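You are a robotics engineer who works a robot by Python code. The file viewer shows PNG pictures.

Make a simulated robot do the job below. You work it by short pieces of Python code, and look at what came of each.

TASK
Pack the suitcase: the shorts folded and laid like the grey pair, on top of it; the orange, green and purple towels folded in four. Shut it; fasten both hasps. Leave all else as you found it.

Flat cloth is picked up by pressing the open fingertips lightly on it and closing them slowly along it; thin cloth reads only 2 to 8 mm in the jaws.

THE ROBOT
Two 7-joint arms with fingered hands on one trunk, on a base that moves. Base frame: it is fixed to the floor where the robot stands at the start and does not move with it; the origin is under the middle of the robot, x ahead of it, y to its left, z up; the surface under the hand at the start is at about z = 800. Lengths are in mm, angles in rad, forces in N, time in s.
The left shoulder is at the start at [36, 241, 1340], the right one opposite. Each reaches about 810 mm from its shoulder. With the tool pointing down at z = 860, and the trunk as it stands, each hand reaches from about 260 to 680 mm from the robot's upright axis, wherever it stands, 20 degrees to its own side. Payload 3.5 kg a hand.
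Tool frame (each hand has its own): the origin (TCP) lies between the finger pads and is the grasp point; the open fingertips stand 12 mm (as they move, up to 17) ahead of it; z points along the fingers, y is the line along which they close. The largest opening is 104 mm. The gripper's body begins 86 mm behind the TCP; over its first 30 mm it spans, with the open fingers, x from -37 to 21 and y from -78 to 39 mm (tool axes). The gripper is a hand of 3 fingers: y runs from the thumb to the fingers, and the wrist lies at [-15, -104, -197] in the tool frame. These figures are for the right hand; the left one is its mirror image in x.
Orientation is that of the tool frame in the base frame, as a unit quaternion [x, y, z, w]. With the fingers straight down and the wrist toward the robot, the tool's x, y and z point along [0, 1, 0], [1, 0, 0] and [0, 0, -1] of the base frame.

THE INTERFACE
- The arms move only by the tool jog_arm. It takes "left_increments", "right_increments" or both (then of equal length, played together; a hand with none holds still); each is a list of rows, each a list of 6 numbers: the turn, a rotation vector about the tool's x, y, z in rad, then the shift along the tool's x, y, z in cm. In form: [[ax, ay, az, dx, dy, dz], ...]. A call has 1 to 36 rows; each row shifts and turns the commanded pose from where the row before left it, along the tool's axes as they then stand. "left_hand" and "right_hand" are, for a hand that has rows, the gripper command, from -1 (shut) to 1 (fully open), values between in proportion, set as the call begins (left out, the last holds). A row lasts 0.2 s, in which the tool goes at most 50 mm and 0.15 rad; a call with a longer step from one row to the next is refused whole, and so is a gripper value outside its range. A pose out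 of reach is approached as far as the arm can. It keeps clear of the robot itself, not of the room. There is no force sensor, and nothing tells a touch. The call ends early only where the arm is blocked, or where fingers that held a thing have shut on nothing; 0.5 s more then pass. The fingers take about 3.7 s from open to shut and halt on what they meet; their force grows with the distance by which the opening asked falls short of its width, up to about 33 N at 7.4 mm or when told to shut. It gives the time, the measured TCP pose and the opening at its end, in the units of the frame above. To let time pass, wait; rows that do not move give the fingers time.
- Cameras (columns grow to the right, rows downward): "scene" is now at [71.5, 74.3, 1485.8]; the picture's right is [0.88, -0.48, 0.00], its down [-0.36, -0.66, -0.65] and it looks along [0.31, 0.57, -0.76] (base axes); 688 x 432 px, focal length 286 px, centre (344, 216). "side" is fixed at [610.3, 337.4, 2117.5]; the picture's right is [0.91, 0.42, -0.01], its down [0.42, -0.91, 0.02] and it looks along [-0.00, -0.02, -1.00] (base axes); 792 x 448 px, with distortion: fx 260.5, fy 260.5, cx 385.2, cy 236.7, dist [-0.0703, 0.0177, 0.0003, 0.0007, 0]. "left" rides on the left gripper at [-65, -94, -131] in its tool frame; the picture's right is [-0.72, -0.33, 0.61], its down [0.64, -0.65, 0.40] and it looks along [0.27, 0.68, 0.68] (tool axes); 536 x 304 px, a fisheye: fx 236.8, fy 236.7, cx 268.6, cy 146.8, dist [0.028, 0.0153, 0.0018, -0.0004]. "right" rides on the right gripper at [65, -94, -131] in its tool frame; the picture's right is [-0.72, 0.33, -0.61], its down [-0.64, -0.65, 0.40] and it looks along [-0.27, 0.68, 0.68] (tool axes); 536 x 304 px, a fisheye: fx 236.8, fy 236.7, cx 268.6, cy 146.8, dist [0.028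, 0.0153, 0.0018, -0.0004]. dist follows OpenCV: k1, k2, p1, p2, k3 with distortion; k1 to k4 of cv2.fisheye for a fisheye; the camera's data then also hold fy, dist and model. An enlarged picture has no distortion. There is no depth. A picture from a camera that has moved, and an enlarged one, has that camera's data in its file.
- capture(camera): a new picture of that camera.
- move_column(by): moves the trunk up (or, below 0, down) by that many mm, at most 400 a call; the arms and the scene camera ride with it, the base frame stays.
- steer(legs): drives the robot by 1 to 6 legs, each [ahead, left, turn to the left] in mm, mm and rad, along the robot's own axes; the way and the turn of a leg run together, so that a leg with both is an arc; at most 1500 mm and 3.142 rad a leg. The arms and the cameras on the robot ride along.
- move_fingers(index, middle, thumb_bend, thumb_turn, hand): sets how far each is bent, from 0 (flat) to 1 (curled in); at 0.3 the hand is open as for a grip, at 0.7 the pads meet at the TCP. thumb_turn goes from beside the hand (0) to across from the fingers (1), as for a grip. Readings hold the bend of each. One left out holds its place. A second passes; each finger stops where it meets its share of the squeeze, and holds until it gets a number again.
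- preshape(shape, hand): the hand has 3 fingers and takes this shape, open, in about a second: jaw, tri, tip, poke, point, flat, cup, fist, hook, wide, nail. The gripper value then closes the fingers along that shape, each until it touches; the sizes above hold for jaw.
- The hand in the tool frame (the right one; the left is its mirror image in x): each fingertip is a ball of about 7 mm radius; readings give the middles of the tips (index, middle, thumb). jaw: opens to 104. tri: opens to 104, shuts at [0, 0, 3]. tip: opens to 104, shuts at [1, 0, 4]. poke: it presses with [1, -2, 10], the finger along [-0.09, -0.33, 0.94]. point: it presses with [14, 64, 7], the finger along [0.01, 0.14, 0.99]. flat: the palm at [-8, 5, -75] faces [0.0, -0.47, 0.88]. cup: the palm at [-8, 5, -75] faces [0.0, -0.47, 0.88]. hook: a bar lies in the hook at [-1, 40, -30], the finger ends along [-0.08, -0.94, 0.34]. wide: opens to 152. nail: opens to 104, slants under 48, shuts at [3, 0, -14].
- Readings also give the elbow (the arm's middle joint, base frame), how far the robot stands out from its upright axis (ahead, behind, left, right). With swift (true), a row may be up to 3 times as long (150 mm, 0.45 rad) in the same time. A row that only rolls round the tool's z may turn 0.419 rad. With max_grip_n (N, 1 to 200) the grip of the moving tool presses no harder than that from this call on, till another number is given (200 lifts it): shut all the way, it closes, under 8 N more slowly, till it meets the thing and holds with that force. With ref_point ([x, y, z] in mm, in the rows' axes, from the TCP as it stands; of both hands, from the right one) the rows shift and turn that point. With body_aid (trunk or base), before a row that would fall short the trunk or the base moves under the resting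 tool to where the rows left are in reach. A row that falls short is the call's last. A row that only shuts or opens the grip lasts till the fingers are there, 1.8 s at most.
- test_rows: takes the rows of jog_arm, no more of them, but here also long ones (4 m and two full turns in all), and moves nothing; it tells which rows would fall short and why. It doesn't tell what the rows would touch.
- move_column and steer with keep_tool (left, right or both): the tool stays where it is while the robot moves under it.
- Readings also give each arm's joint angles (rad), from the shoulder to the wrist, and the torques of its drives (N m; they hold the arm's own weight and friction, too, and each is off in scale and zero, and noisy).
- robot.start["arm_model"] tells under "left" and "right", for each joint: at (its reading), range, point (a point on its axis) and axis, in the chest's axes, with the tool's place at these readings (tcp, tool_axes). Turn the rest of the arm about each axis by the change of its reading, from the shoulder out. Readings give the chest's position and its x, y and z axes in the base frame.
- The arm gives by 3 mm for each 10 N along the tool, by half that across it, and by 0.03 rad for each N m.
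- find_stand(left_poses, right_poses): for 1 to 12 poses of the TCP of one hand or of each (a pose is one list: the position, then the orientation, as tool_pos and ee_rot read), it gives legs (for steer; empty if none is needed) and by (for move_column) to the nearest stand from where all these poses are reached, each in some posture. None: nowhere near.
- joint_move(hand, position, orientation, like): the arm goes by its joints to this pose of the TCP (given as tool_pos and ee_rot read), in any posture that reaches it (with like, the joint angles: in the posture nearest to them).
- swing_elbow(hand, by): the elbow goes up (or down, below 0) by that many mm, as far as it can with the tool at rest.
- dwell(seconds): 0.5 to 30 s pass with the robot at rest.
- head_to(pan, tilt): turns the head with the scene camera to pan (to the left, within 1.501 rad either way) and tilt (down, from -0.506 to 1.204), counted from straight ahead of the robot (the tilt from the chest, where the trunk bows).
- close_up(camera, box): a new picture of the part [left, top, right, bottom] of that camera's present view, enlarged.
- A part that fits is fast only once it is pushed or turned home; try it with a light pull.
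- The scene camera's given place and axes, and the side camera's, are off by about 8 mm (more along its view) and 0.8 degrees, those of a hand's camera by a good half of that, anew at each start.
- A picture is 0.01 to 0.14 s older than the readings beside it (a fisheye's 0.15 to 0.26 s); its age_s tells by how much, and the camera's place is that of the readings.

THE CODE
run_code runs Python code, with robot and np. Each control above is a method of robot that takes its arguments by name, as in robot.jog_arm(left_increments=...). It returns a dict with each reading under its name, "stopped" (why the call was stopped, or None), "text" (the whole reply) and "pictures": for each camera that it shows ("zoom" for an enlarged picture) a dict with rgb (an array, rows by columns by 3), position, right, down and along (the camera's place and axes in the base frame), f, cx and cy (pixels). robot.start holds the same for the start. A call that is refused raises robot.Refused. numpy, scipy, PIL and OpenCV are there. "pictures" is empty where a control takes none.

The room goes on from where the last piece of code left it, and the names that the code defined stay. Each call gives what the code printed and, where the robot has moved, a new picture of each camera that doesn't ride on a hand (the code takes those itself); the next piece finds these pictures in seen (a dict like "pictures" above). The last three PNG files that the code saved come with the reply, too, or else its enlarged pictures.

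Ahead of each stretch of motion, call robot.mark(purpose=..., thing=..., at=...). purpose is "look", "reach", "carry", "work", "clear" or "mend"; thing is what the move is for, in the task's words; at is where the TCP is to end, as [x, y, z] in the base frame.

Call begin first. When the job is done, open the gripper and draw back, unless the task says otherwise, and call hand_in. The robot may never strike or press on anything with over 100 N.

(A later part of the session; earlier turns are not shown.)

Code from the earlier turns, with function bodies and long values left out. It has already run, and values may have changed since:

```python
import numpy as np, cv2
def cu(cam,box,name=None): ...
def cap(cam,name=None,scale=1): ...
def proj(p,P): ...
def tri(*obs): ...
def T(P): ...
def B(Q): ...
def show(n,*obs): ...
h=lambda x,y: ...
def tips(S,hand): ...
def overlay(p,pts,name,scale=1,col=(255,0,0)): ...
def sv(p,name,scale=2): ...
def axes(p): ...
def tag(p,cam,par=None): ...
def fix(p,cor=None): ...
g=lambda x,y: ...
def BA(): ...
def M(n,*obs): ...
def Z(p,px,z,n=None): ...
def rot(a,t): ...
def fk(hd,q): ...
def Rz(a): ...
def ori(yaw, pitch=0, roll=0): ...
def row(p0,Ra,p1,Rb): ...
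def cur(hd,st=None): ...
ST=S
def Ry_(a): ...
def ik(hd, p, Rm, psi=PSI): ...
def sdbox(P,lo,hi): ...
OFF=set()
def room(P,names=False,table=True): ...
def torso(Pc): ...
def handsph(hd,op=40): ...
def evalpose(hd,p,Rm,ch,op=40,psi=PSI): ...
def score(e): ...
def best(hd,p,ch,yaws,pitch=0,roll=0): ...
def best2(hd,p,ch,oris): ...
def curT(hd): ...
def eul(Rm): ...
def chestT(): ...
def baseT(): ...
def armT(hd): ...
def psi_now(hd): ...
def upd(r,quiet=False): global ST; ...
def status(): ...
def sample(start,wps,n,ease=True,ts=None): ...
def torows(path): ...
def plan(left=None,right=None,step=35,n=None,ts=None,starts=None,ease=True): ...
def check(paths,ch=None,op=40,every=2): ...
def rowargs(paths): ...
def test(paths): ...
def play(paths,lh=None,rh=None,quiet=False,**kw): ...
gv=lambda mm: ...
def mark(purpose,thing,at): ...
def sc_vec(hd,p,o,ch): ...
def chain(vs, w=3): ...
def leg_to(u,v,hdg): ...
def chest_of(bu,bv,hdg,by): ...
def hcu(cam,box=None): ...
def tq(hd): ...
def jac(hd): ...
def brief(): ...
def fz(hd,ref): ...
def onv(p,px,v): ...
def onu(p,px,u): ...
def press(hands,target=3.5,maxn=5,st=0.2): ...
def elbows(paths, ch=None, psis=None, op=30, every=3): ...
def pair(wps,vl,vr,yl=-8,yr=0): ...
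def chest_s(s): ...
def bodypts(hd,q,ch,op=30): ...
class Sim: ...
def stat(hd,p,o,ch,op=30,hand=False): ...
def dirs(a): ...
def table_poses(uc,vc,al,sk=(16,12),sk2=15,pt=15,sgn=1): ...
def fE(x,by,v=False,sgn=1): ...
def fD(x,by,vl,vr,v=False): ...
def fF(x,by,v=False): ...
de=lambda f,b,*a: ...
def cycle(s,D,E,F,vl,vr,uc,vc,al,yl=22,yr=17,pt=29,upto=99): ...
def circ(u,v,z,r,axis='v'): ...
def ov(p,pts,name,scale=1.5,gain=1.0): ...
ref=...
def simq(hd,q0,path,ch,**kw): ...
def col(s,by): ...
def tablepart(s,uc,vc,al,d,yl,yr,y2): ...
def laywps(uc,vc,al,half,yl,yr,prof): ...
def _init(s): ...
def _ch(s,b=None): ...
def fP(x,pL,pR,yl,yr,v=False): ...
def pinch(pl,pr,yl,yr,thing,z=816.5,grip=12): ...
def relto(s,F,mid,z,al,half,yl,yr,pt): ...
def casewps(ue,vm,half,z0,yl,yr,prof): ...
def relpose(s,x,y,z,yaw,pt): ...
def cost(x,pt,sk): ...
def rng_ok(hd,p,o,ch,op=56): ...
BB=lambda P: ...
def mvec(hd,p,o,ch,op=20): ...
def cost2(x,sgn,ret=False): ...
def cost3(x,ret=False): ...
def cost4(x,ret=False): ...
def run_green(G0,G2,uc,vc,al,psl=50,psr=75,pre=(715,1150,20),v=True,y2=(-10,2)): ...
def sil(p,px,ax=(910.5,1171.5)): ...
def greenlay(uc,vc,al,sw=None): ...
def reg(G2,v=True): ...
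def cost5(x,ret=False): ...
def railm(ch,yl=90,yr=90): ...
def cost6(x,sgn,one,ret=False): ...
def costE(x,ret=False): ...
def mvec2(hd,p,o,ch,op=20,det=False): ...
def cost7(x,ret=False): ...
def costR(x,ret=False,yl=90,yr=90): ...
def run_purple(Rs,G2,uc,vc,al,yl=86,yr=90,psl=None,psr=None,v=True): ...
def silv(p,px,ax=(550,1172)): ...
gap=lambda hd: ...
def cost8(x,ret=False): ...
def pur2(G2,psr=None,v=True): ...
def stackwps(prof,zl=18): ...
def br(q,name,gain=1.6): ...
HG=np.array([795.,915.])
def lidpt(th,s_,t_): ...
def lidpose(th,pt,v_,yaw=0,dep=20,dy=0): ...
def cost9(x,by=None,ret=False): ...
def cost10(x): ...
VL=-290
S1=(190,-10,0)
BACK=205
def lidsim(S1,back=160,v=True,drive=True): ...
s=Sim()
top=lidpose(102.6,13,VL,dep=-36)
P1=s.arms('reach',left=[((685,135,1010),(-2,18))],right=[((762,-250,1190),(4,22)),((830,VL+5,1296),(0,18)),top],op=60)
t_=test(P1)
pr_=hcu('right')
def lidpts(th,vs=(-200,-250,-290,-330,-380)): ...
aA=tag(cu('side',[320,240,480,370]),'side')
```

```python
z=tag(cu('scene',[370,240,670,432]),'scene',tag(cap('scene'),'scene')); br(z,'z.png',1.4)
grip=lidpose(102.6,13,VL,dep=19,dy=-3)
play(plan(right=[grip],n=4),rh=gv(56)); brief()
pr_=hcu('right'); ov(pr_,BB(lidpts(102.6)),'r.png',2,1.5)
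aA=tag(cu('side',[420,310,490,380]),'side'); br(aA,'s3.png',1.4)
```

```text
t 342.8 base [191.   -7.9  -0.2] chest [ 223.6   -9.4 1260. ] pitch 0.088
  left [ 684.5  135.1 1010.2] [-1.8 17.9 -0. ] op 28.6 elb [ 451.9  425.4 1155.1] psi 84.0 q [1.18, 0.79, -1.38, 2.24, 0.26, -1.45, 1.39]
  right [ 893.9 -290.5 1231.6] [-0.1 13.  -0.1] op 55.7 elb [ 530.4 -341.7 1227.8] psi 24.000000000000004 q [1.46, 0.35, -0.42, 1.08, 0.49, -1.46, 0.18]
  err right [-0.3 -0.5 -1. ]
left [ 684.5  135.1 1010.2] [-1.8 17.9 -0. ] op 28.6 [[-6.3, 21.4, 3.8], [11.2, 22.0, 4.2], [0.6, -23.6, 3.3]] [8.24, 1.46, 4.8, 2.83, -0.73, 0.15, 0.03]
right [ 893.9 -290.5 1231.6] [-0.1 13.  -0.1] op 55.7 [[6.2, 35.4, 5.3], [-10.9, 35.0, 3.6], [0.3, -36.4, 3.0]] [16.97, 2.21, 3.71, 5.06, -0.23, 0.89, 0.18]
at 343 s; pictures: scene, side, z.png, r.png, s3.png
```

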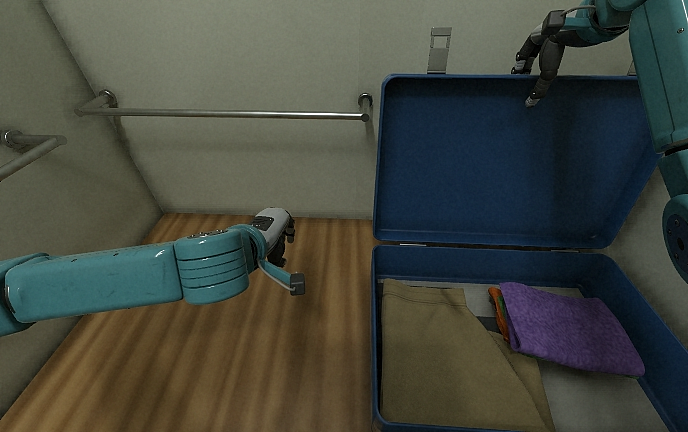

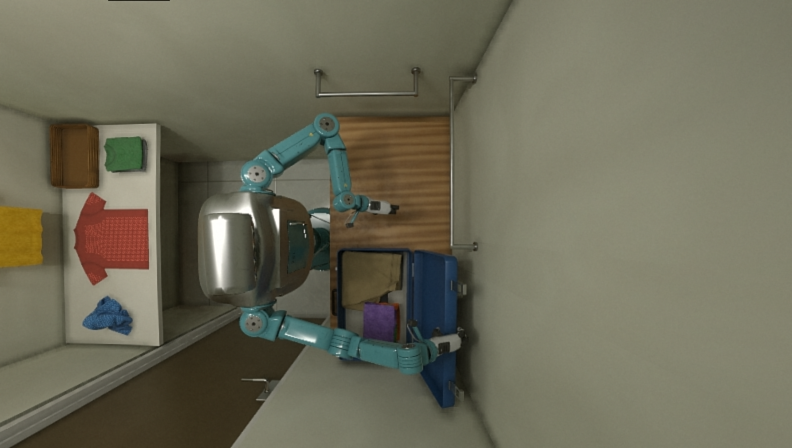

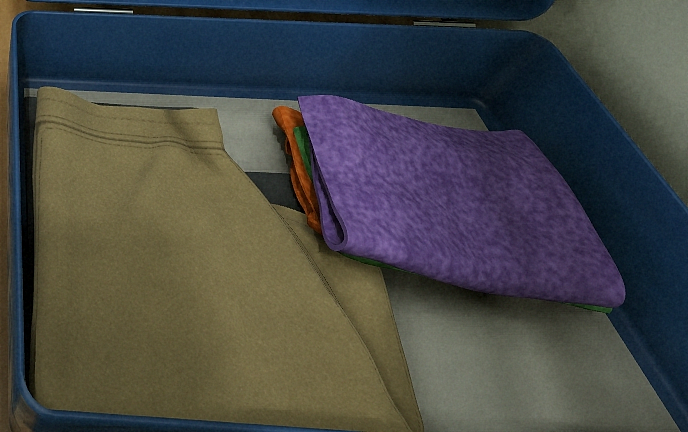

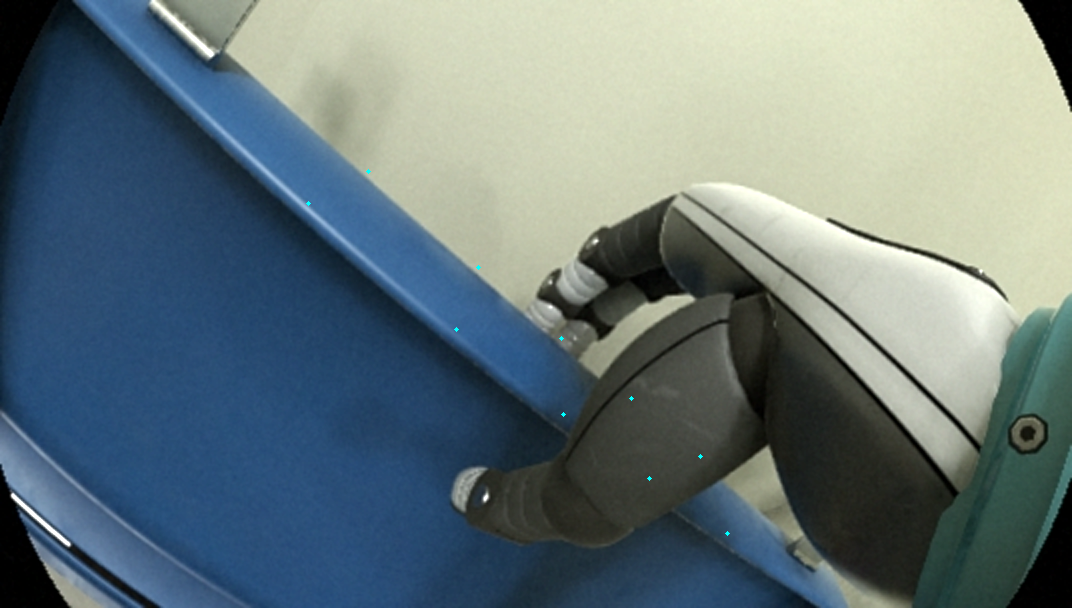

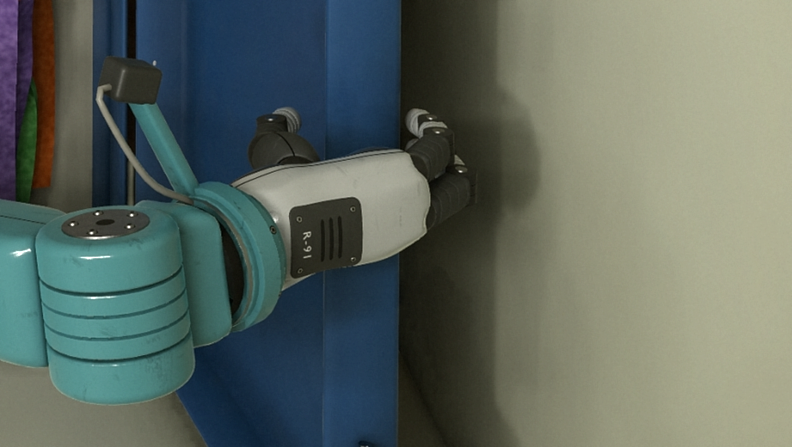

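```python
for k in ('lid1','lid2','lid3'): OFF.add(k)
ref['right']=tq('right')
mark('work','suitcase lid',lidpose(5,60,VL)[0])
r=upd(robot.steer(legs=[leg_to(-9,-8,0)])); brief()
print([l for l in r['text'].split('\n') if ':' not in l[:30]][:5])
pr_=hcu('right'); ov(pr_,BB(lidpts(70)),'r.png',2,1.5)
aA=tag(cu('side',[320,240,480,400]),'side'); br(aA,'s3.png',1.4)
```

```text
t 352.0 base [-8.8 -8.6  0. ] chest [  23.9   -9.3 1260. ] pitch 0.088
  left [ 484.4  136.6 1010.2] [-1.6 17.9 -0. ] op 28.6 elb [ 250.9  426.3 1155.1] psi 84.0 q [1.18, 0.79, -1.38, 2.24, 0.26, -1.45, 1.39]
  right [ 695.2 -288.2 1232. ] [ 0.  13.1 -0.1] op 56.0 elb [ 331.8 -340.6 1227.9] psi 24.000000000000004 q [1.46, 0.35, -0.42, 1.08, 0.49, -1.46, 0.18]
left [ 484.4  136.6 1010.2] [-1.6 17.9 -0. ] op 28.6 [[-6.3, 21.4, 3.8], [11.2, 22.0, 4.2], [0.6, -23.6, 3.3]] [8.19, 1.51, 4.92, 2.81, -0.66, 0.16, 0.03]
right [ 695.2 -288.2 1232. ] [ 0.  13.1 -0.1] op 56.0 [[6.8, 35.2, 3.7], [-10.9, 35.0, 3.6], [0.0, -36.1, 2.4]] [16.78, 1.92, 3.7, 4.65, -0.19, 1.06, 0.18]
[]
at 352 s; pictures: scene, side, r.png, s3.png
```

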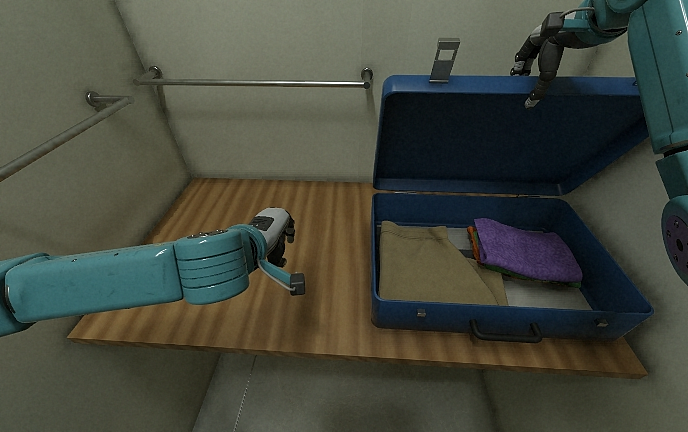

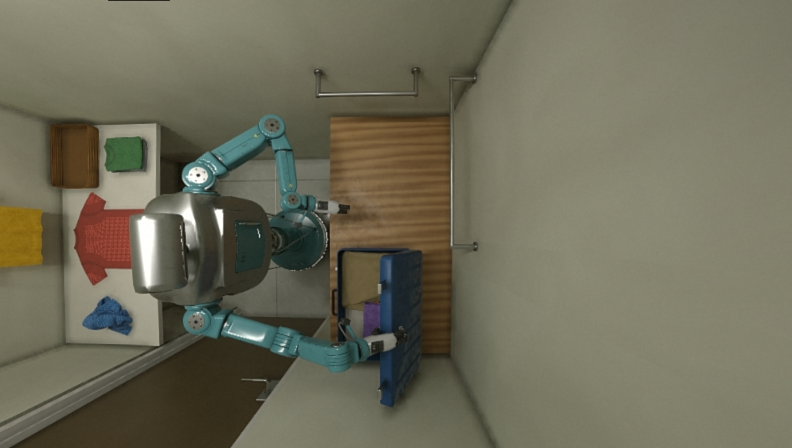

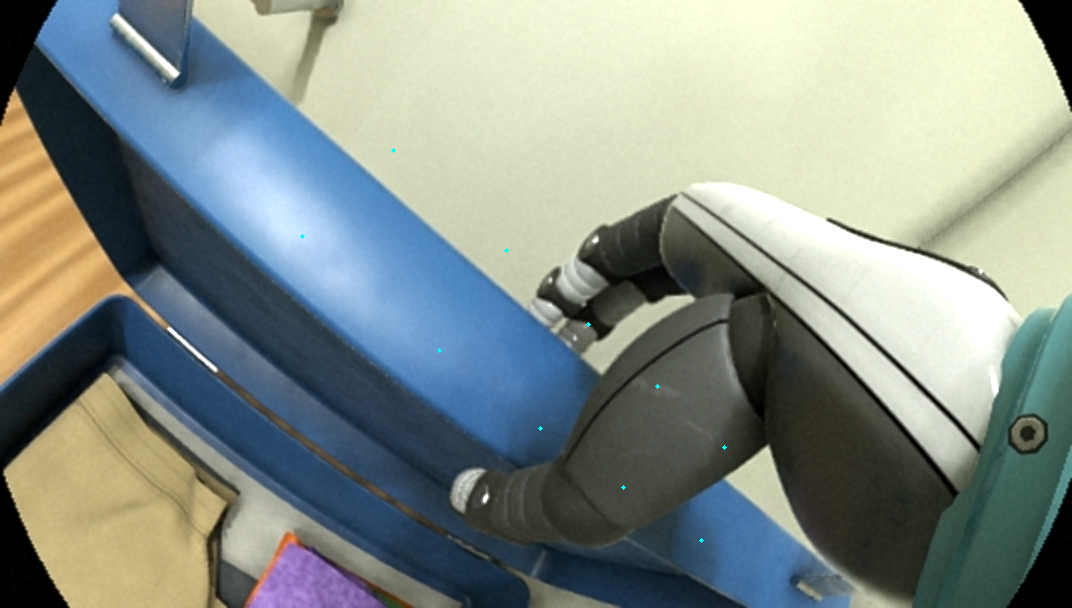

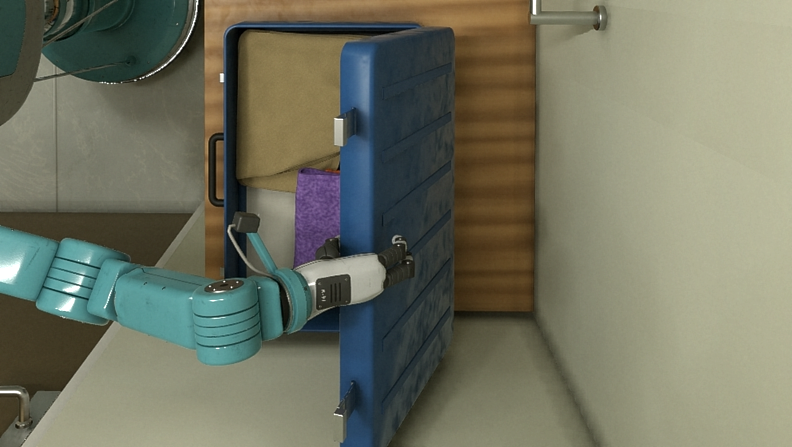

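```python
p=tag(cap('scene'),'scene'); z1=tag(cu('scene',[410,25,480,105],'z.png'),'scene',p)
aL=tag(cu('side',[365,275,405,305]),'side'); br(aL,'s1.png',1.6)
print(fz('right',ref['right']))
s=Sim()
ths=[60,51,42,31,20,12,6]; pts=[20,28,36,44,51,56,60]
P=s.arms('lower',right=[lidpose(t_,p_,VL,dep=19) for t_,p_ in zip(ths,pts)],op=56,step=26); print(test(P),len(P['right']))
```

```text
-0.11250616593627037
lower:
   left  arm 141 prail[3]@0 | hand 186 cL[8]@0 | self 133 | jm 0.28 j4 | end [ 485.  137. 1011.] [-2. 18. -0.] psi 84
   right arm 48 doorh[3]@9 | hand 13 cF[8]@19 | self 66 | jm 0.17 j4 | end [ 466. -290.  964.] [-0. 60.  0.] psi 28 | arms apart 252
every row is in reach 20
at 352 s; pictures: scene, side, z.png, s1.png
```

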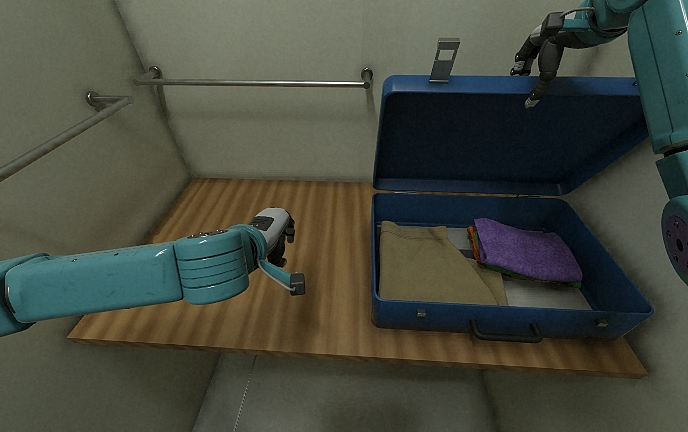

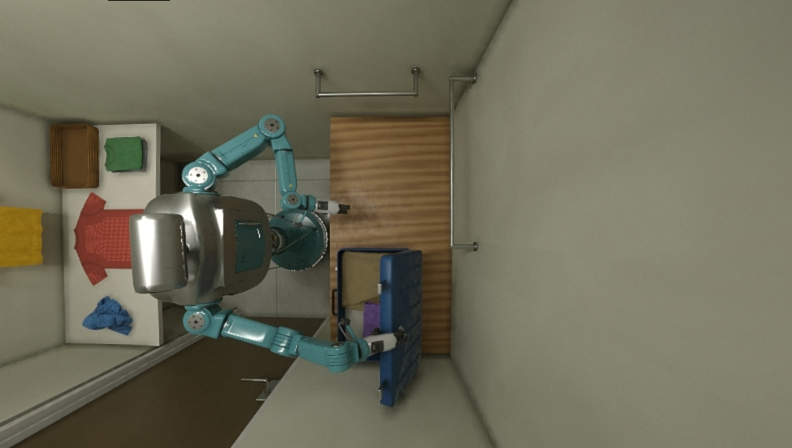

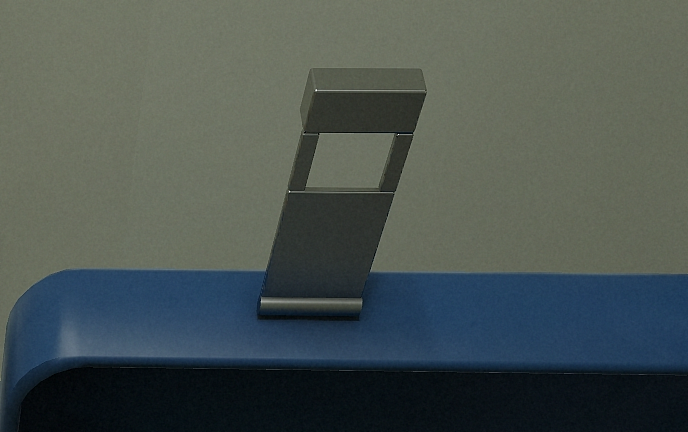

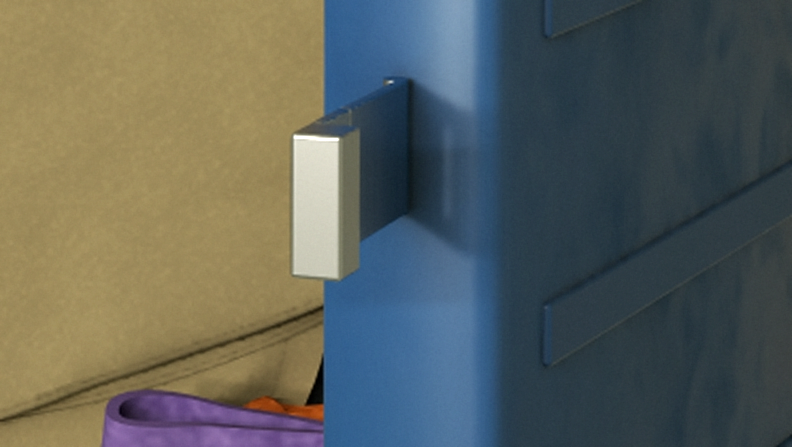

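```python
Hh=M('L hinge left',(aL,(398,80)),(z1,(260,307)),(pr_,h(117,20))); Tt=M('L tip left',(aL,(293,135)),(z1,(315,92)))
d=Hh[[0,2]]-HG; print(np.linalg.norm(d),np.degrees(np.arctan2(d[1],-d[0]))-np.degrees(np.arctan2(21,357)))
d2=Tt-Hh; print(np.degrees(np.arctan2(d2[2],-d2[0])))
print(Z(aL,(324,380),1238),Z(aL,(497,300),1252))
print([T(t) for t in tips(ST,'right')])
```

```text
L hinge left [ 674.3 -112.  1252.2] [1.2, 2.5, 3.0]
L tip left [ 651.5 -112.4 1314.3] [0.5, 0.5]
358.1438094155199 66.93084069746972
69.86572079411258
[ 655.3 -186.5 1238. ] [ 696.8 -163.4 1252. ]
[array([ 730.4, -281.4, 1236.4]), array([ 730.1, -299.1, 1236.5]), array([ 660.6, -288.2, 1221.5])]
at 352 s; pictures: none, as the robot has not moved
```

```python
def rimpose(th,pt,zc=-17):
    C=lidpt(th,348,0); return np.array([C[0],-289,C[1]])-ori(0,pt)@[0,-35.5,zc],(0,pt)
print(rimpose(66.9,13,-13.3)[0],curT('right')[0])
ths=[60,52,43,34,25,16,10,6]; pts=[19,26,33,40,47,54,58,60]
s=Sim(); P=s.arms('lower',right=[rimpose(t_,p_) for t_,p_ in zip(ths,pts)],op=56,step=24); t_=test(P); print(t_,len(P['right']))
# rim's place in the tool along the rows
for pp,Rm in P['right'][::3]:
    best=min(((abs((Rm.T@(np.array([*lidpt(th,348,0)[:1],-289,lidpt(th,348,0)[1]])-pp))[1]+35.5),th) for th in np.arange(0,70,.1))); th=best[1]
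    print(round(th,1),(Rm.T@(np.array([lidpt(th,348,0)[0],-289,lidpt(th,348,0)[1]])-pp)).round(1),end=' | ')
assert 'every row' in t_
play(P); brief()
pr_=hcu('right'); ov(pr_,BB(lidpts(6)),'r.png',2,1.5)
p=tag(cap('scene'),'scene'); z=tag(cu('scene',[370,240,660,380]),'scene',p); br(z,'z.png',1.4)
pl_=hcu('left'); sv(pl_,'l.png',2)
```

```text
[ 696.  -289.  1230.1] [ 695.2 -288.2 1232. ]
lower:
   left  arm 141 prail[3]@0 | hand 186 cL[8]@0 | self 133 | jm 0.28 j4 | end [ 485.  137. 1011.] [-2. 18. -0.] psi 84
   right arm 47 doorh[3]@9 | hand 21 cF[8]@19 | self 62 | jm 0.21 j4 | end [ 481. -289.  974.] [-0. 60.  0.] psi 12 | arms apart 251
every row is in reach 20
66.9 [ -0.5 -35.2 -10.9] | 60.6 [ -0.  -35.7 -16.7] | 50.9 [  0.  -35.7 -16.9] | 39.1 [  0.  -35.4 -17. ] | 27.0 [  0.  -35.3 -17. ] | 16.1 [  0.  -35.8 -16.9] | 7.9 [  0.  -35.5 -17. ] | t 356.2 base [ -11.3    4.9 -427.8] chest [   0.5  -25.8 1259.9] pitch 0.088
  left [ 309.5 -397.2 1010.2] [-1.6 17.9 -0. ] op 28.6 elb [ 227.5  409.8 1154.9] psi 84.0 q [1.18, 0.79, -1.38, 2.24, 0.26, -1.45, 1.39]
  right [ -85.7 -554.7  972.5] [ 0.1 60.3  0.1] op 55.4 elb [ -44.7 -319.7  967.3] psi 12.000000000000002 q [-0.23, 0.17, 0.07, 2.03, -0.41, -0.02, 0.6]
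  err right [-567.1 -265.7   -1.1]
left [ 309.5 -397.2 1010.2] [-1.6 17.9 -0. ] op 28.6 [[-6.3, 21.4, 3.8], [11.2, 22.0, 4.2], [0.6, -23.6, 3.3]] [8.31, 1.34, 4.79, 2.98, -0.73, 0.18, 0.01]
right [ -85.7 -554.7  972.5] [ 0.1 60.3  0.1] op 55.4 [[6.8, 35.2, 3.7], [-10.9, 35.0, 3.6], [0.3, -35.9, 2.0]] [4.49, 3.16, 2.74, 8.11, 0.03, 1.36, 0.11]
l.png (304, 536, 3) 236.8
at 356 s; pictures: scene, side, r.png, z.png, l.png
```

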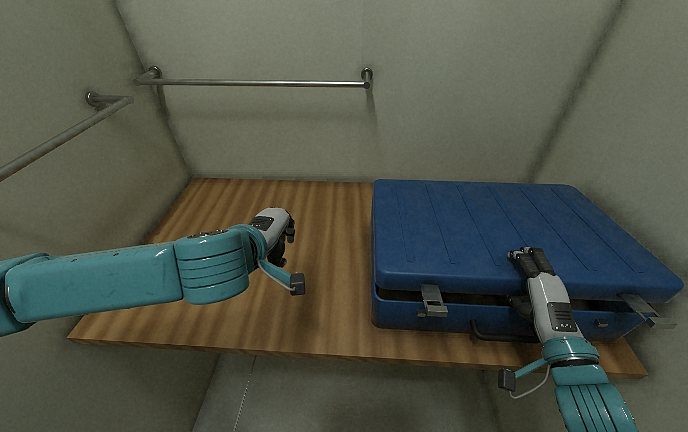

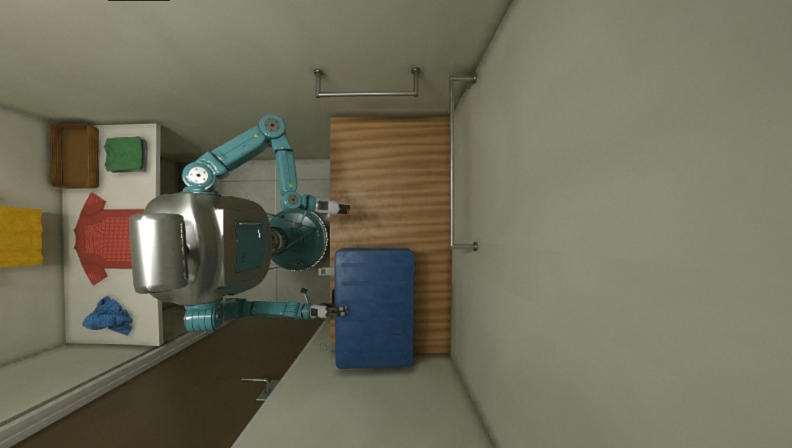

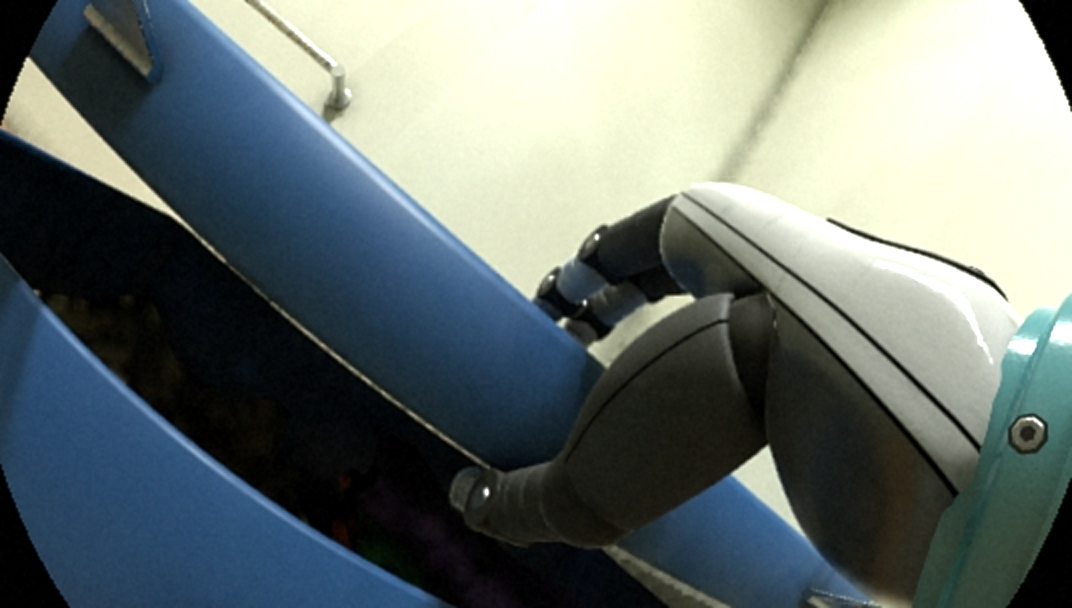

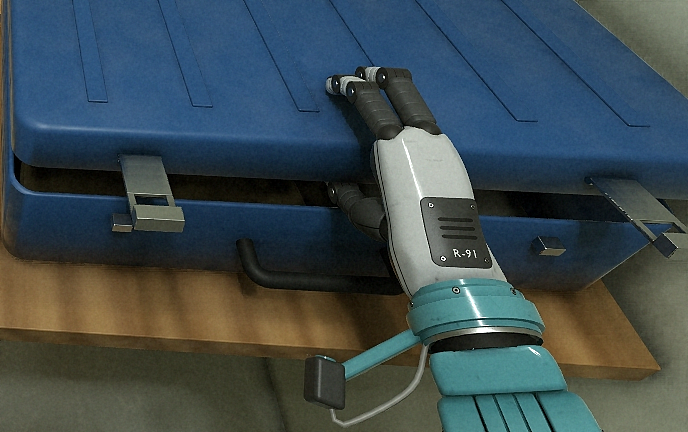

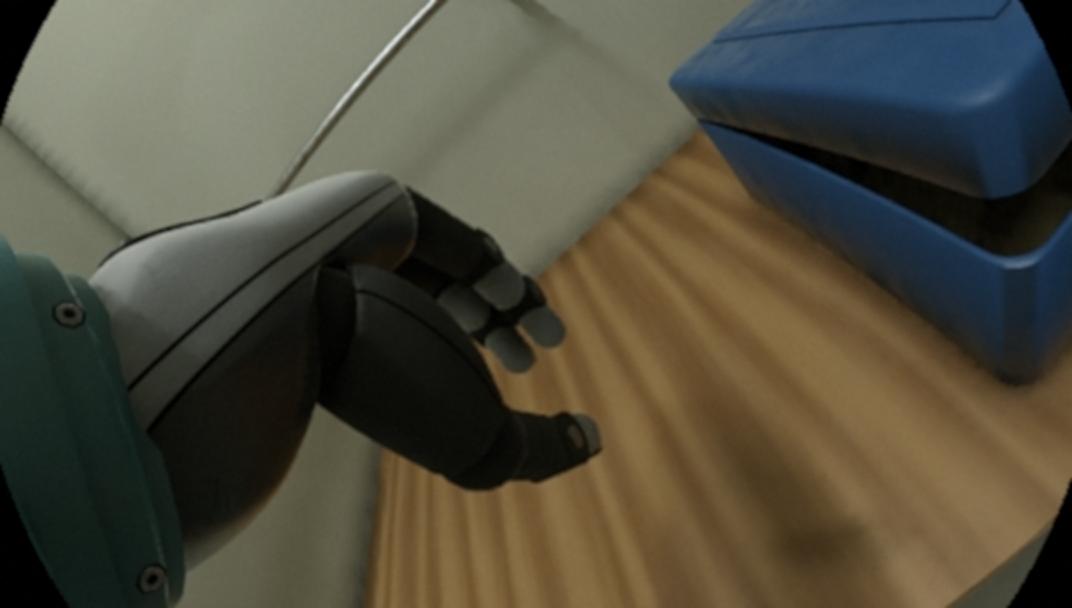

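```python
th=np.radians(24.8)
status()
ov(pr_,BB(lidpts(6)+[[443,v_,916] for v_ in (-200,-230,-260,-290)]),'r.png',2,1.5)
print([T(t).round(1) for t in tips(ST,'right')])
```

```text
t 356.2 base [-8.8 -8.6  0. ] chest [  24.    -9.2 1259.9] pitch 0.088
  left [ 484.6  136.8 1010.2] [-1.6 17.9 -0. ] op 28.6 elb [ 251.   426.4 1154.9] psi 84.0 q [1.18, 0.79, -1.38, 2.24, 0.26, -1.45, 1.39]
  right [ 481.4 -288.7  972.5] [ 0.1 60.3  0.1] op 55.4 elb [ -21.1 -303.2  967.3] psi 12.000000000000002 q [-0.23, 0.17, 0.07, 2.03, -0.41, -0.02, 0.6]
[array([ 502. , -281.8, 1001.3]), array([ 501.9, -299.5, 1001.1]), array([ 465.4, -288.4,  940.3])]
at 356 s; pictures: r.png
```

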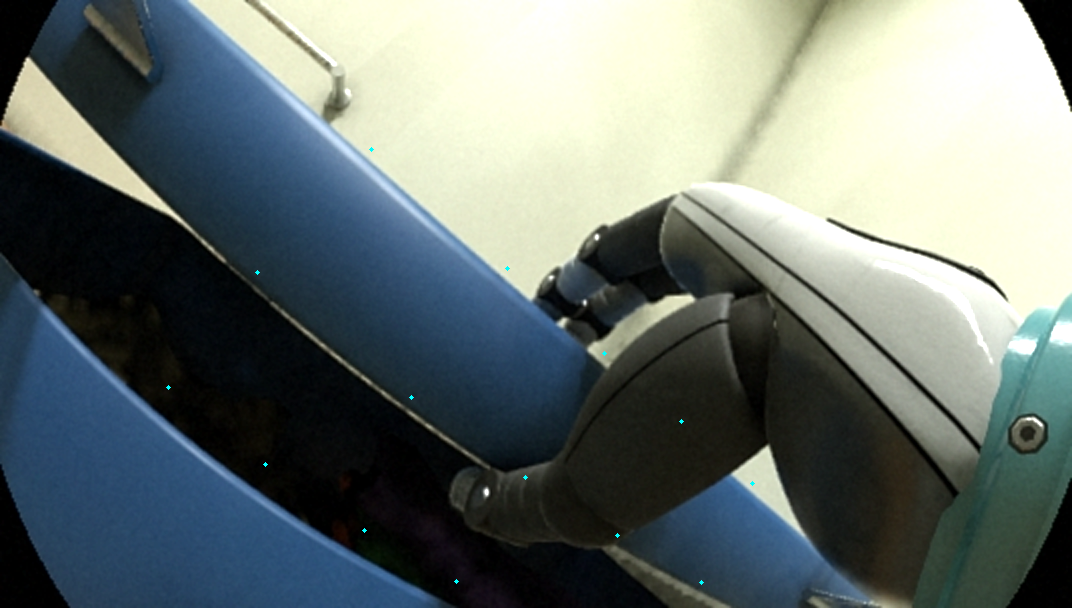

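```python
play(plan(right=[((478,-289,962),(0,60)),((472,-289,957.5),(0,60)),((455,-289,956.5),(0,60)),((436,-289,957),(0,60))],n=10,ease=False)); brief()
pr_=hcu('right'); sv(pr_,'r.png',2)
p=tag(cap('scene'),'scene'); z=tag(cu('scene',[370,240,660,380]),'scene',p); br(z,'z.png',1.4)
pl_=hcu('left'); sv(pl_,'l.png',2)
```

```text
t 358.5 base [-8.8 -8.6  0. ] chest [  23.8   -9.2 1260. ] pitch 0.088
  left [ 484.3  136.8 1010.2] [-1.6 17.9 -0. ] op 28.6 elb [ 250.7  426.4 1154.9] psi 84.0 q [1.18, 0.79, -1.38, 2.24, 0.26, -1.45, 1.39]
  right [ 435.6 -288.6  958.2] [ 0.2 59.7  0.1] op 56.2 elb [ -66.8 -289.9  979.2] psi 8.0 q [-0.39, 0.12, 0.12, 2.09, -0.41, 0.07, 0.57]
  err right [-0.4  0.4  1.2]
left [ 484.3  136.8 1010.2] [-1.6 17.9 -0. ] op 28.6 [[-6.3, 21.4, 3.8], [11.2, 22.0, 4.2], [0.6, -23.6, 3.3]] [8.18, 1.31, 4.84, 2.93, -0.71, 0.17, 0.03]
right [ 435.6 -288.6  958.2] [ 0.2 59.7  0.1] op 56.2 [[6.8, 35.2, 3.7], [-10.9, 35.0, 3.6], [-1.0, -35.0, 2.9]] [1.82, 2.28, 2.24, 6.36, 0.09, 0.91, 0.12]
r.png (304, 536, 3) 236.8
l.png (304, 536, 3) 236.8
at 358 s; pictures: scene, side, r.png, z.png, l.png
```

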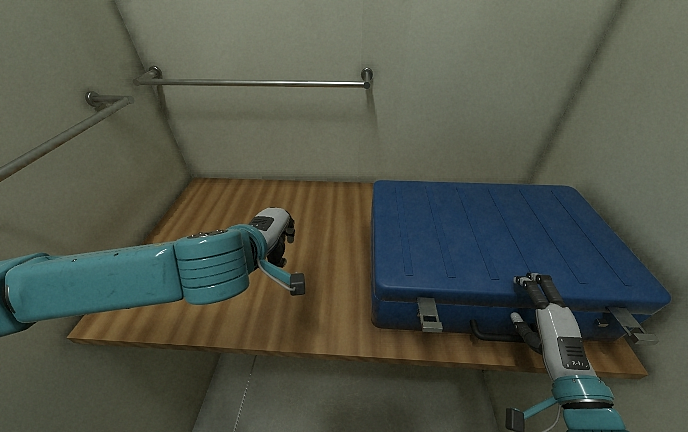

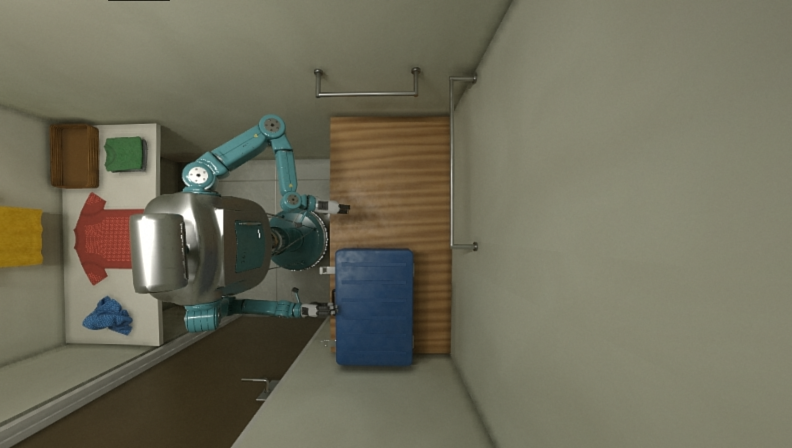

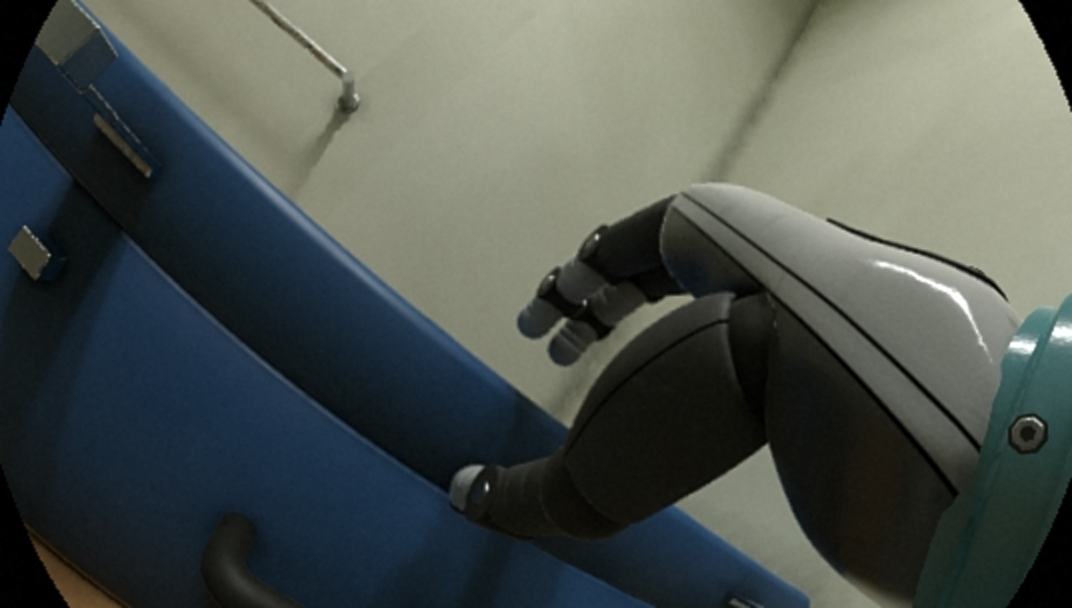

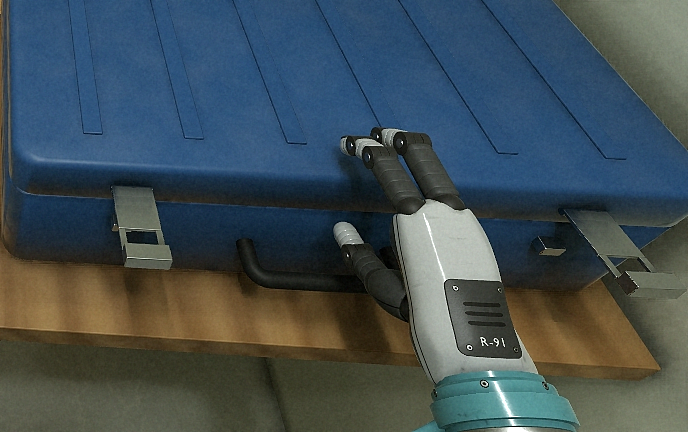

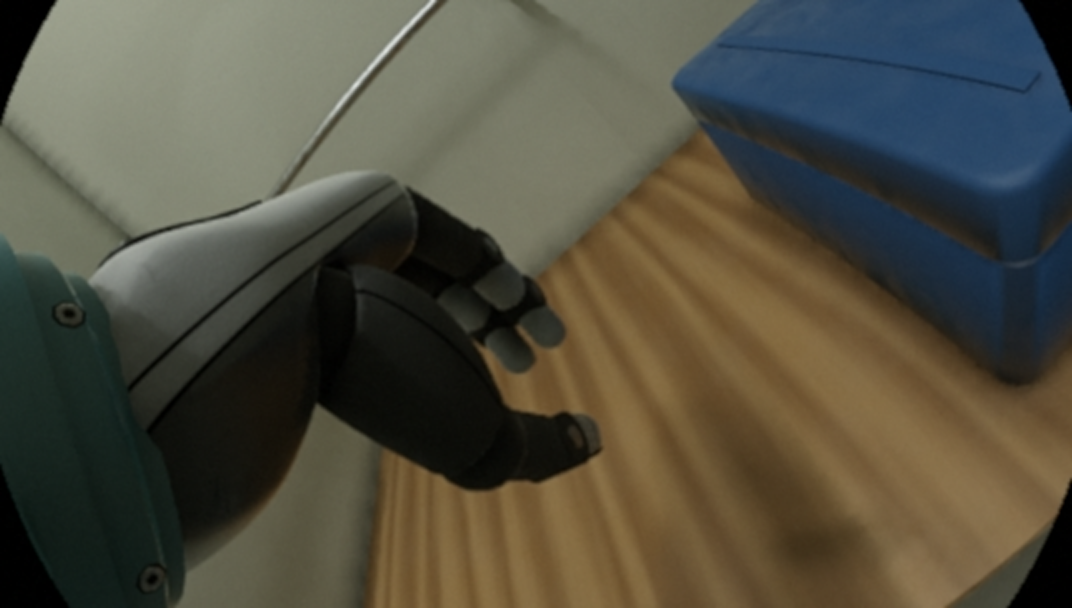

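```python
aL=tag(cu('side',[312,258,352,284]),'side'); br(aL,'s1.png',1.5)
z1=tag(cu('scene',[400,285,460,340]),'scene',p); br(z1,'z.png',1.5)
z2=tag(cu('scene',[585,295,670,352]),'scene',p); br(z2,'z2.png',1.5)
```

```text
at 358 s; pictures: s1.png, z.png, z2.png
```

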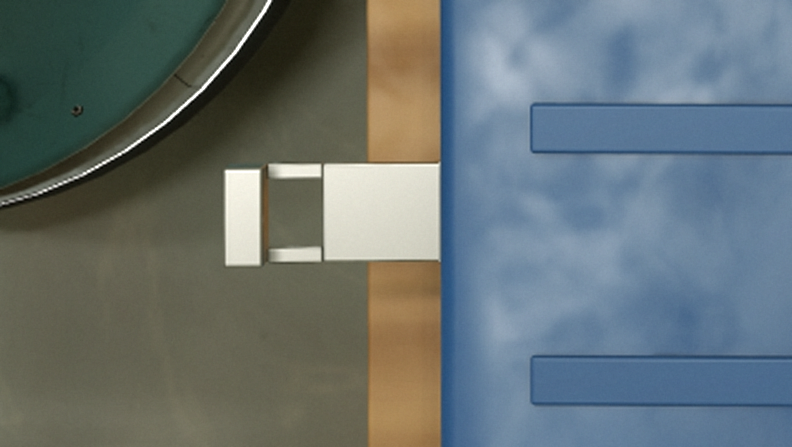

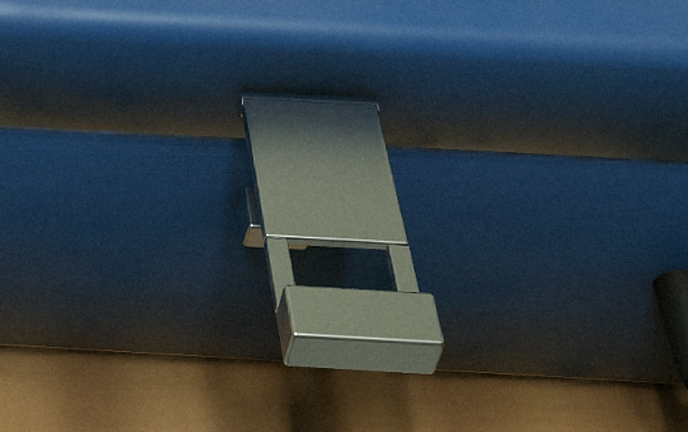

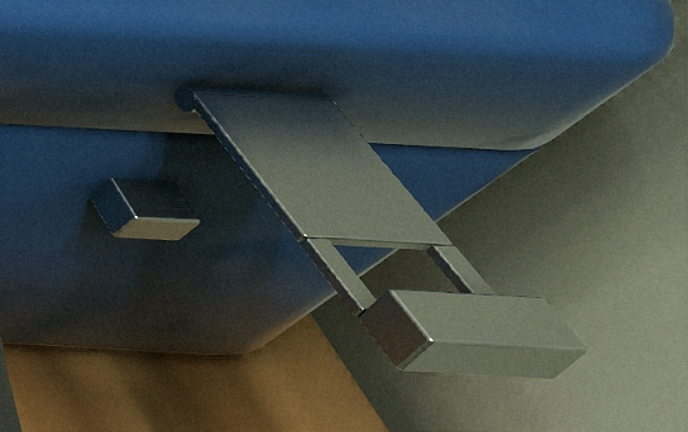

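```python
M('L blk top outer left',(aL,(225,169)),(z1,(295,335))); M('L blk top outer right',(aL,(225,265)),(z1,(443,342)))
M('L blk top inner left',(aL,(261,169)),(z1,(286,287))); M('L plate end left',(aL,(324,165)),(z1,(266,237)))
M('L hinge right',(pr_,h(150,174)),(z1,(379,110))); M('L hinge left',(pr_,h(97,120)),(z1,(242,104)))
M('L knob front top right',(pr_,h(52,255)),(z1,(306,229)))
print(onu(z2,(185,97),438),onv(z2,(431,340),-452.5),onv(z2,(392,290),-452.5),onu(z2,(136,217),433),onu(z2,(199,221),433),onu(z2,(116,236),433))
print(onu(z1,(200,137),443),onu(z2,(100,128),443))
```

```text
L blk top outer left [ 373.8 -112.3  957.1] [0.3, 0.3]
L blk top outer right [ 373.9 -142.8  957.7] [0.3, 0.3]
L blk top inner left [ 385.1 -112.2  956. ] [0.2, 0.2]
L plate end left [ 402.6 -112.2  945.1] [0.0, 0.0]
L hinge right [ 440.3 -142.8  935.3] [3.2, 3.2]
L hinge left [ 440.2 -111.2  935. ] [2.7, 2.7]
L knob front top right [ 433.4 -133.7  892.9] [1.4, 1.4]
[ 438.  -445.7  943.1] [ 375.7 -452.5  954. ] [ 386.9 -452.5  953.2] [ 433.  -458.2  896.4] [ 433.  -473.2  896.1] [ 433.  -458.9  886.7]
[ 443.  -105.8  918.8] [ 443.  -442.4  919.7]
at 358 s; pictures: none, as the robot has not moved
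```

```python
HH=np.array([440.,937.]); TIP=np.array([1.6,0.3,3.4])
def hpose(beta,v_,yaw,pt,q=19.1,r_=62):
    b=np.radians(beta); c=HH+r_*np.array([-np.cos(b),np.sin(b)])+q*np.array([np.sin(b),np.cos(b)])
    return np.array([c[0],v_,c[1]])-ori(yaw,pt)@TIP,(yaw,pt)
def harc(v_,yaw): return [hpose(b,v_,yaw,pt) for b,pt in ((7,50),(-10,52),(-30,56),(-50,60),(-68,64),(-82,67))]
s=Sim()
pre=hpose(7,-467,-14,50,q=52)
w1=[((405,-330,990),(-3,56)),pre]
P=s.arms('to hasp',right=w1,op=56)
s.arms('arc',right=harc(-467,-14)+[hpose(-90,-467,-14,68,q=15)],op=0)
w2=[((385,-455,885),(-12,64)),((365,-380,935),(-6,58)),((355,-230,1000),(5,52)),hpose(7,-127.5,12,50,q=40)]
s.arms('over',right=w2,op=0)
s.arms('arc L',right=harc(-127.5,12)+[hpose(-90,-127.5,12,68,q=15)],op=0)
t_=test(plan(right=w1+harc(-467,-14)+[hpose(-90,-467,-14,68,q=15)],step=45)); print(t_)
assert 'every row' in t_
mark('reach','right hasp',hpose(7,-467,-14,50)[0])
play(P,max_grip_n=40)
upd(robot.preshape(shape='poke',hand='right'),True); brief()
pr_=hcu('right'); ov(pr_,BB([[373.8,v_,957] for v_ in (-452,-483)]+[[385,v_,956] for v_ in (-452,-483)]+[[440,v_,937] for v_ in (-452,-483)]+[[433,v_,895] for v_ in (-459,-474)]),'r.png',2,1.5)
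```

```text
to hasp:
   left  arm 141 prail[3]@0 | hand 186 cL[8]@0 | self 133 | jm 0.28 j4 | end [ 484.  137. 1010.] [-2. 18. -0.] psi 84
   right arm 42 doorh[5]@7 | hand 31 cF[8]@0 | self 118 | jm 0.20 j4 | end [ 382. -468.  998.] [-14.  50.   0.] psi 59 | arms apart 305
arc:
   left  arm 141 prail[3]@0 | hand 190 cL[8]@0 | self 133 | jm 0.28 j4 | end [ 484.  137. 1010.] [-2. 18. -0.] psi 84
   right arm 42 doorh[5]@0 | hand 17 cF[5]@5 | self 140 | jm 0.22 j7 | end [ 421. -468.  876.] [-14.  68.   0.] psi 56 | arms apart 345
over:
   left  arm 141 prail[3]@0 | hand 190 cL[8]@0 | self 133 | jm 0.28 j4 | end [ 484.  137. 1010.] [-2. 18. -0.] psi 84
   right arm 70 doorh[3]@0 | hand 17 cF[5]@0 | self 10 | jm 0.01 j4 | end [ 381. -130.  986.] [12. 50.  0.] psi 32 | arms apart 178
arc L:
   left  arm 141 prail[3]@0 | hand 190 cL[8]@0 | self 133 | jm 0.28 j4 | end [ 484.  137. 1010.] [-2. 18. -0.] psi 84
   right arm 105 doorh[3]@3 | hand 15 cF[5]@5 | self 8 | jm 0.12 j4 | end [ 422. -130.  876.] [12. 68.  0.] psi 48 | arms apart 178
every row is in reach
t 360.5 base [-8.8 -8.6  0. ] chest [  23.8   -9.2 1260.7] pitch 0.088
  left [ 484.5  136.8 1010.1] [-1.6 17.9 -0. ] op 28.6 elb [ 251.1  425.9 1155.4] psi 84.0 q [1.18, 0.79, -1.39, 2.24, 0.26, -1.45, 1.39]
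  right [ 381.5 -468.1  997.7] [-14.2  50.1  -0.1] op 56.2 elb [-110.7 -390.4 1039.9] psi 36.0 q [-0.62, 0.44, 0.5, 2.24, -0.23, -0.23, 0.87]
  err right [-0.2 -0.2 -0.4]
left [ 484.4  136.7 1010.2] [-1.6 17.9 -0. ] op 28.6 [[-6.3, 21.4, 3.8], [11.2, 22.0, 4.2], [0.6, -23.6, 3.3]] [8.22, 1.55, 4.69, 2.93, -0.71, 0.17, 0.02]
right [ 381.7 -467.8  997.8] [-14.1  50.1  -0.3] op 0.0 [[1.8, 3.7, 3.2], [-8.8, -3.2, -45.1], [12.2, 1.1, -36.9]] [-1.37, 5.89, 4.88, 5.49, -0.07, 0.58, 0.04]
at 362 s; pictures: scene, side, r.png
```

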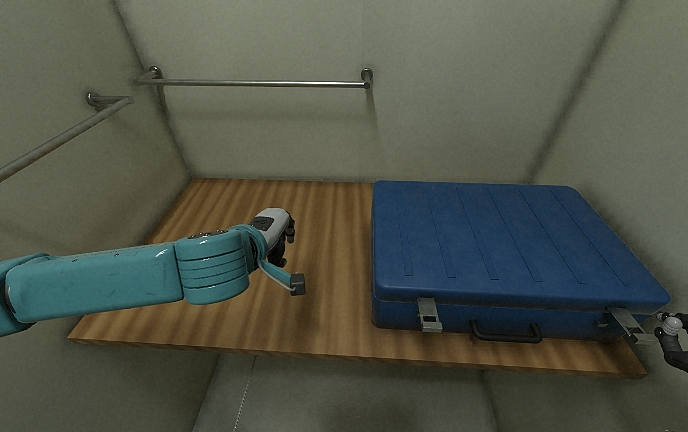

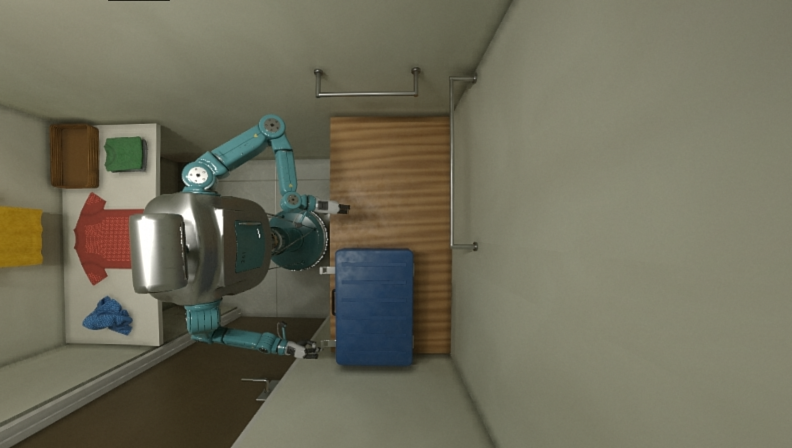

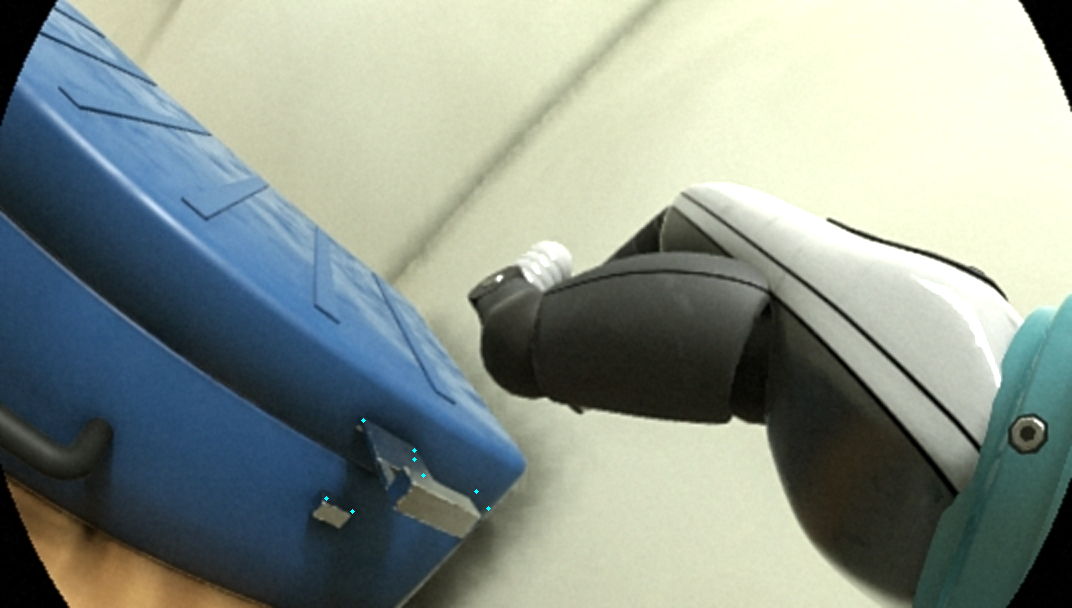

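```python
TIP=np.array(ST['right_fingertips'][0]); HH=np.array([440.5,935.])
ref['right']=tq('right')
P=plan(right=harc(-467.5,-14)+[hpose(-90,-467.5,-14,68,q=19)],step=13); print(len(P['right']),test(P))
mark('work','right hasp',P['right'][-1][0])
play(P); brief(); print(T(tips(ST,'right')[0]))
pr_=hcu('right'); sv(pr_,'r.png',2)
p=tag(cap('scene'),'scene'); z2=tag(cu('scene',[565,295,650,352]),'scene',p); br(z2,'z2.png',1.6)
```

```text
15 every row is in reach
t 365.2 base [-8.8 -8.6  0. ] chest [  23.9   -9.3 1260.7] pitch 0.088
  left [ 484.5  136.7 1010.2] [-1.6 17.9 -0. ] op 28.6 elb [ 251.2  425.8 1155.4] psi 84.0 q [1.18, 0.79, -1.39, 2.24, 0.26, -1.45, 1.39]
  right [ 416.3 -467.1  870.9] [-14.7  67.7   0.9] op 0.0 elb [ -13.4 -283.1  963.4] psi 0.0 q [-0.19, 0.06, 0.55, 1.45, -0.34, 0.66, 0.54]
  err right [-0.6  1.1  0.1]
left [ 484.5  136.7 1010.2] [-1.6 17.9 -0. ] op 28.6 [[-6.3, 21.4, 3.8], [11.2, 22.0, 4.2], [0.6, -23.6, 3.3]] [8.29, 1.72, 4.91, 2.94, -0.7, 0.2, 0.04]
right [ 416.3 -467.1  870.9] [-14.7  67.7   0.9] op 0.0 [[1.4, -0.9, 2.5], [-9.0, -4.0, -47.4], [5.5, -3.6, -40.7]] [1.78, 5.3, 2.0, 6.16, 0.41, 0.79, 0.15]
[ 418.5 -466.2  869.1]
r.png (304, 536, 3) 236.8
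at 365 s; pictures: scene, side, r.png, z2.png
```

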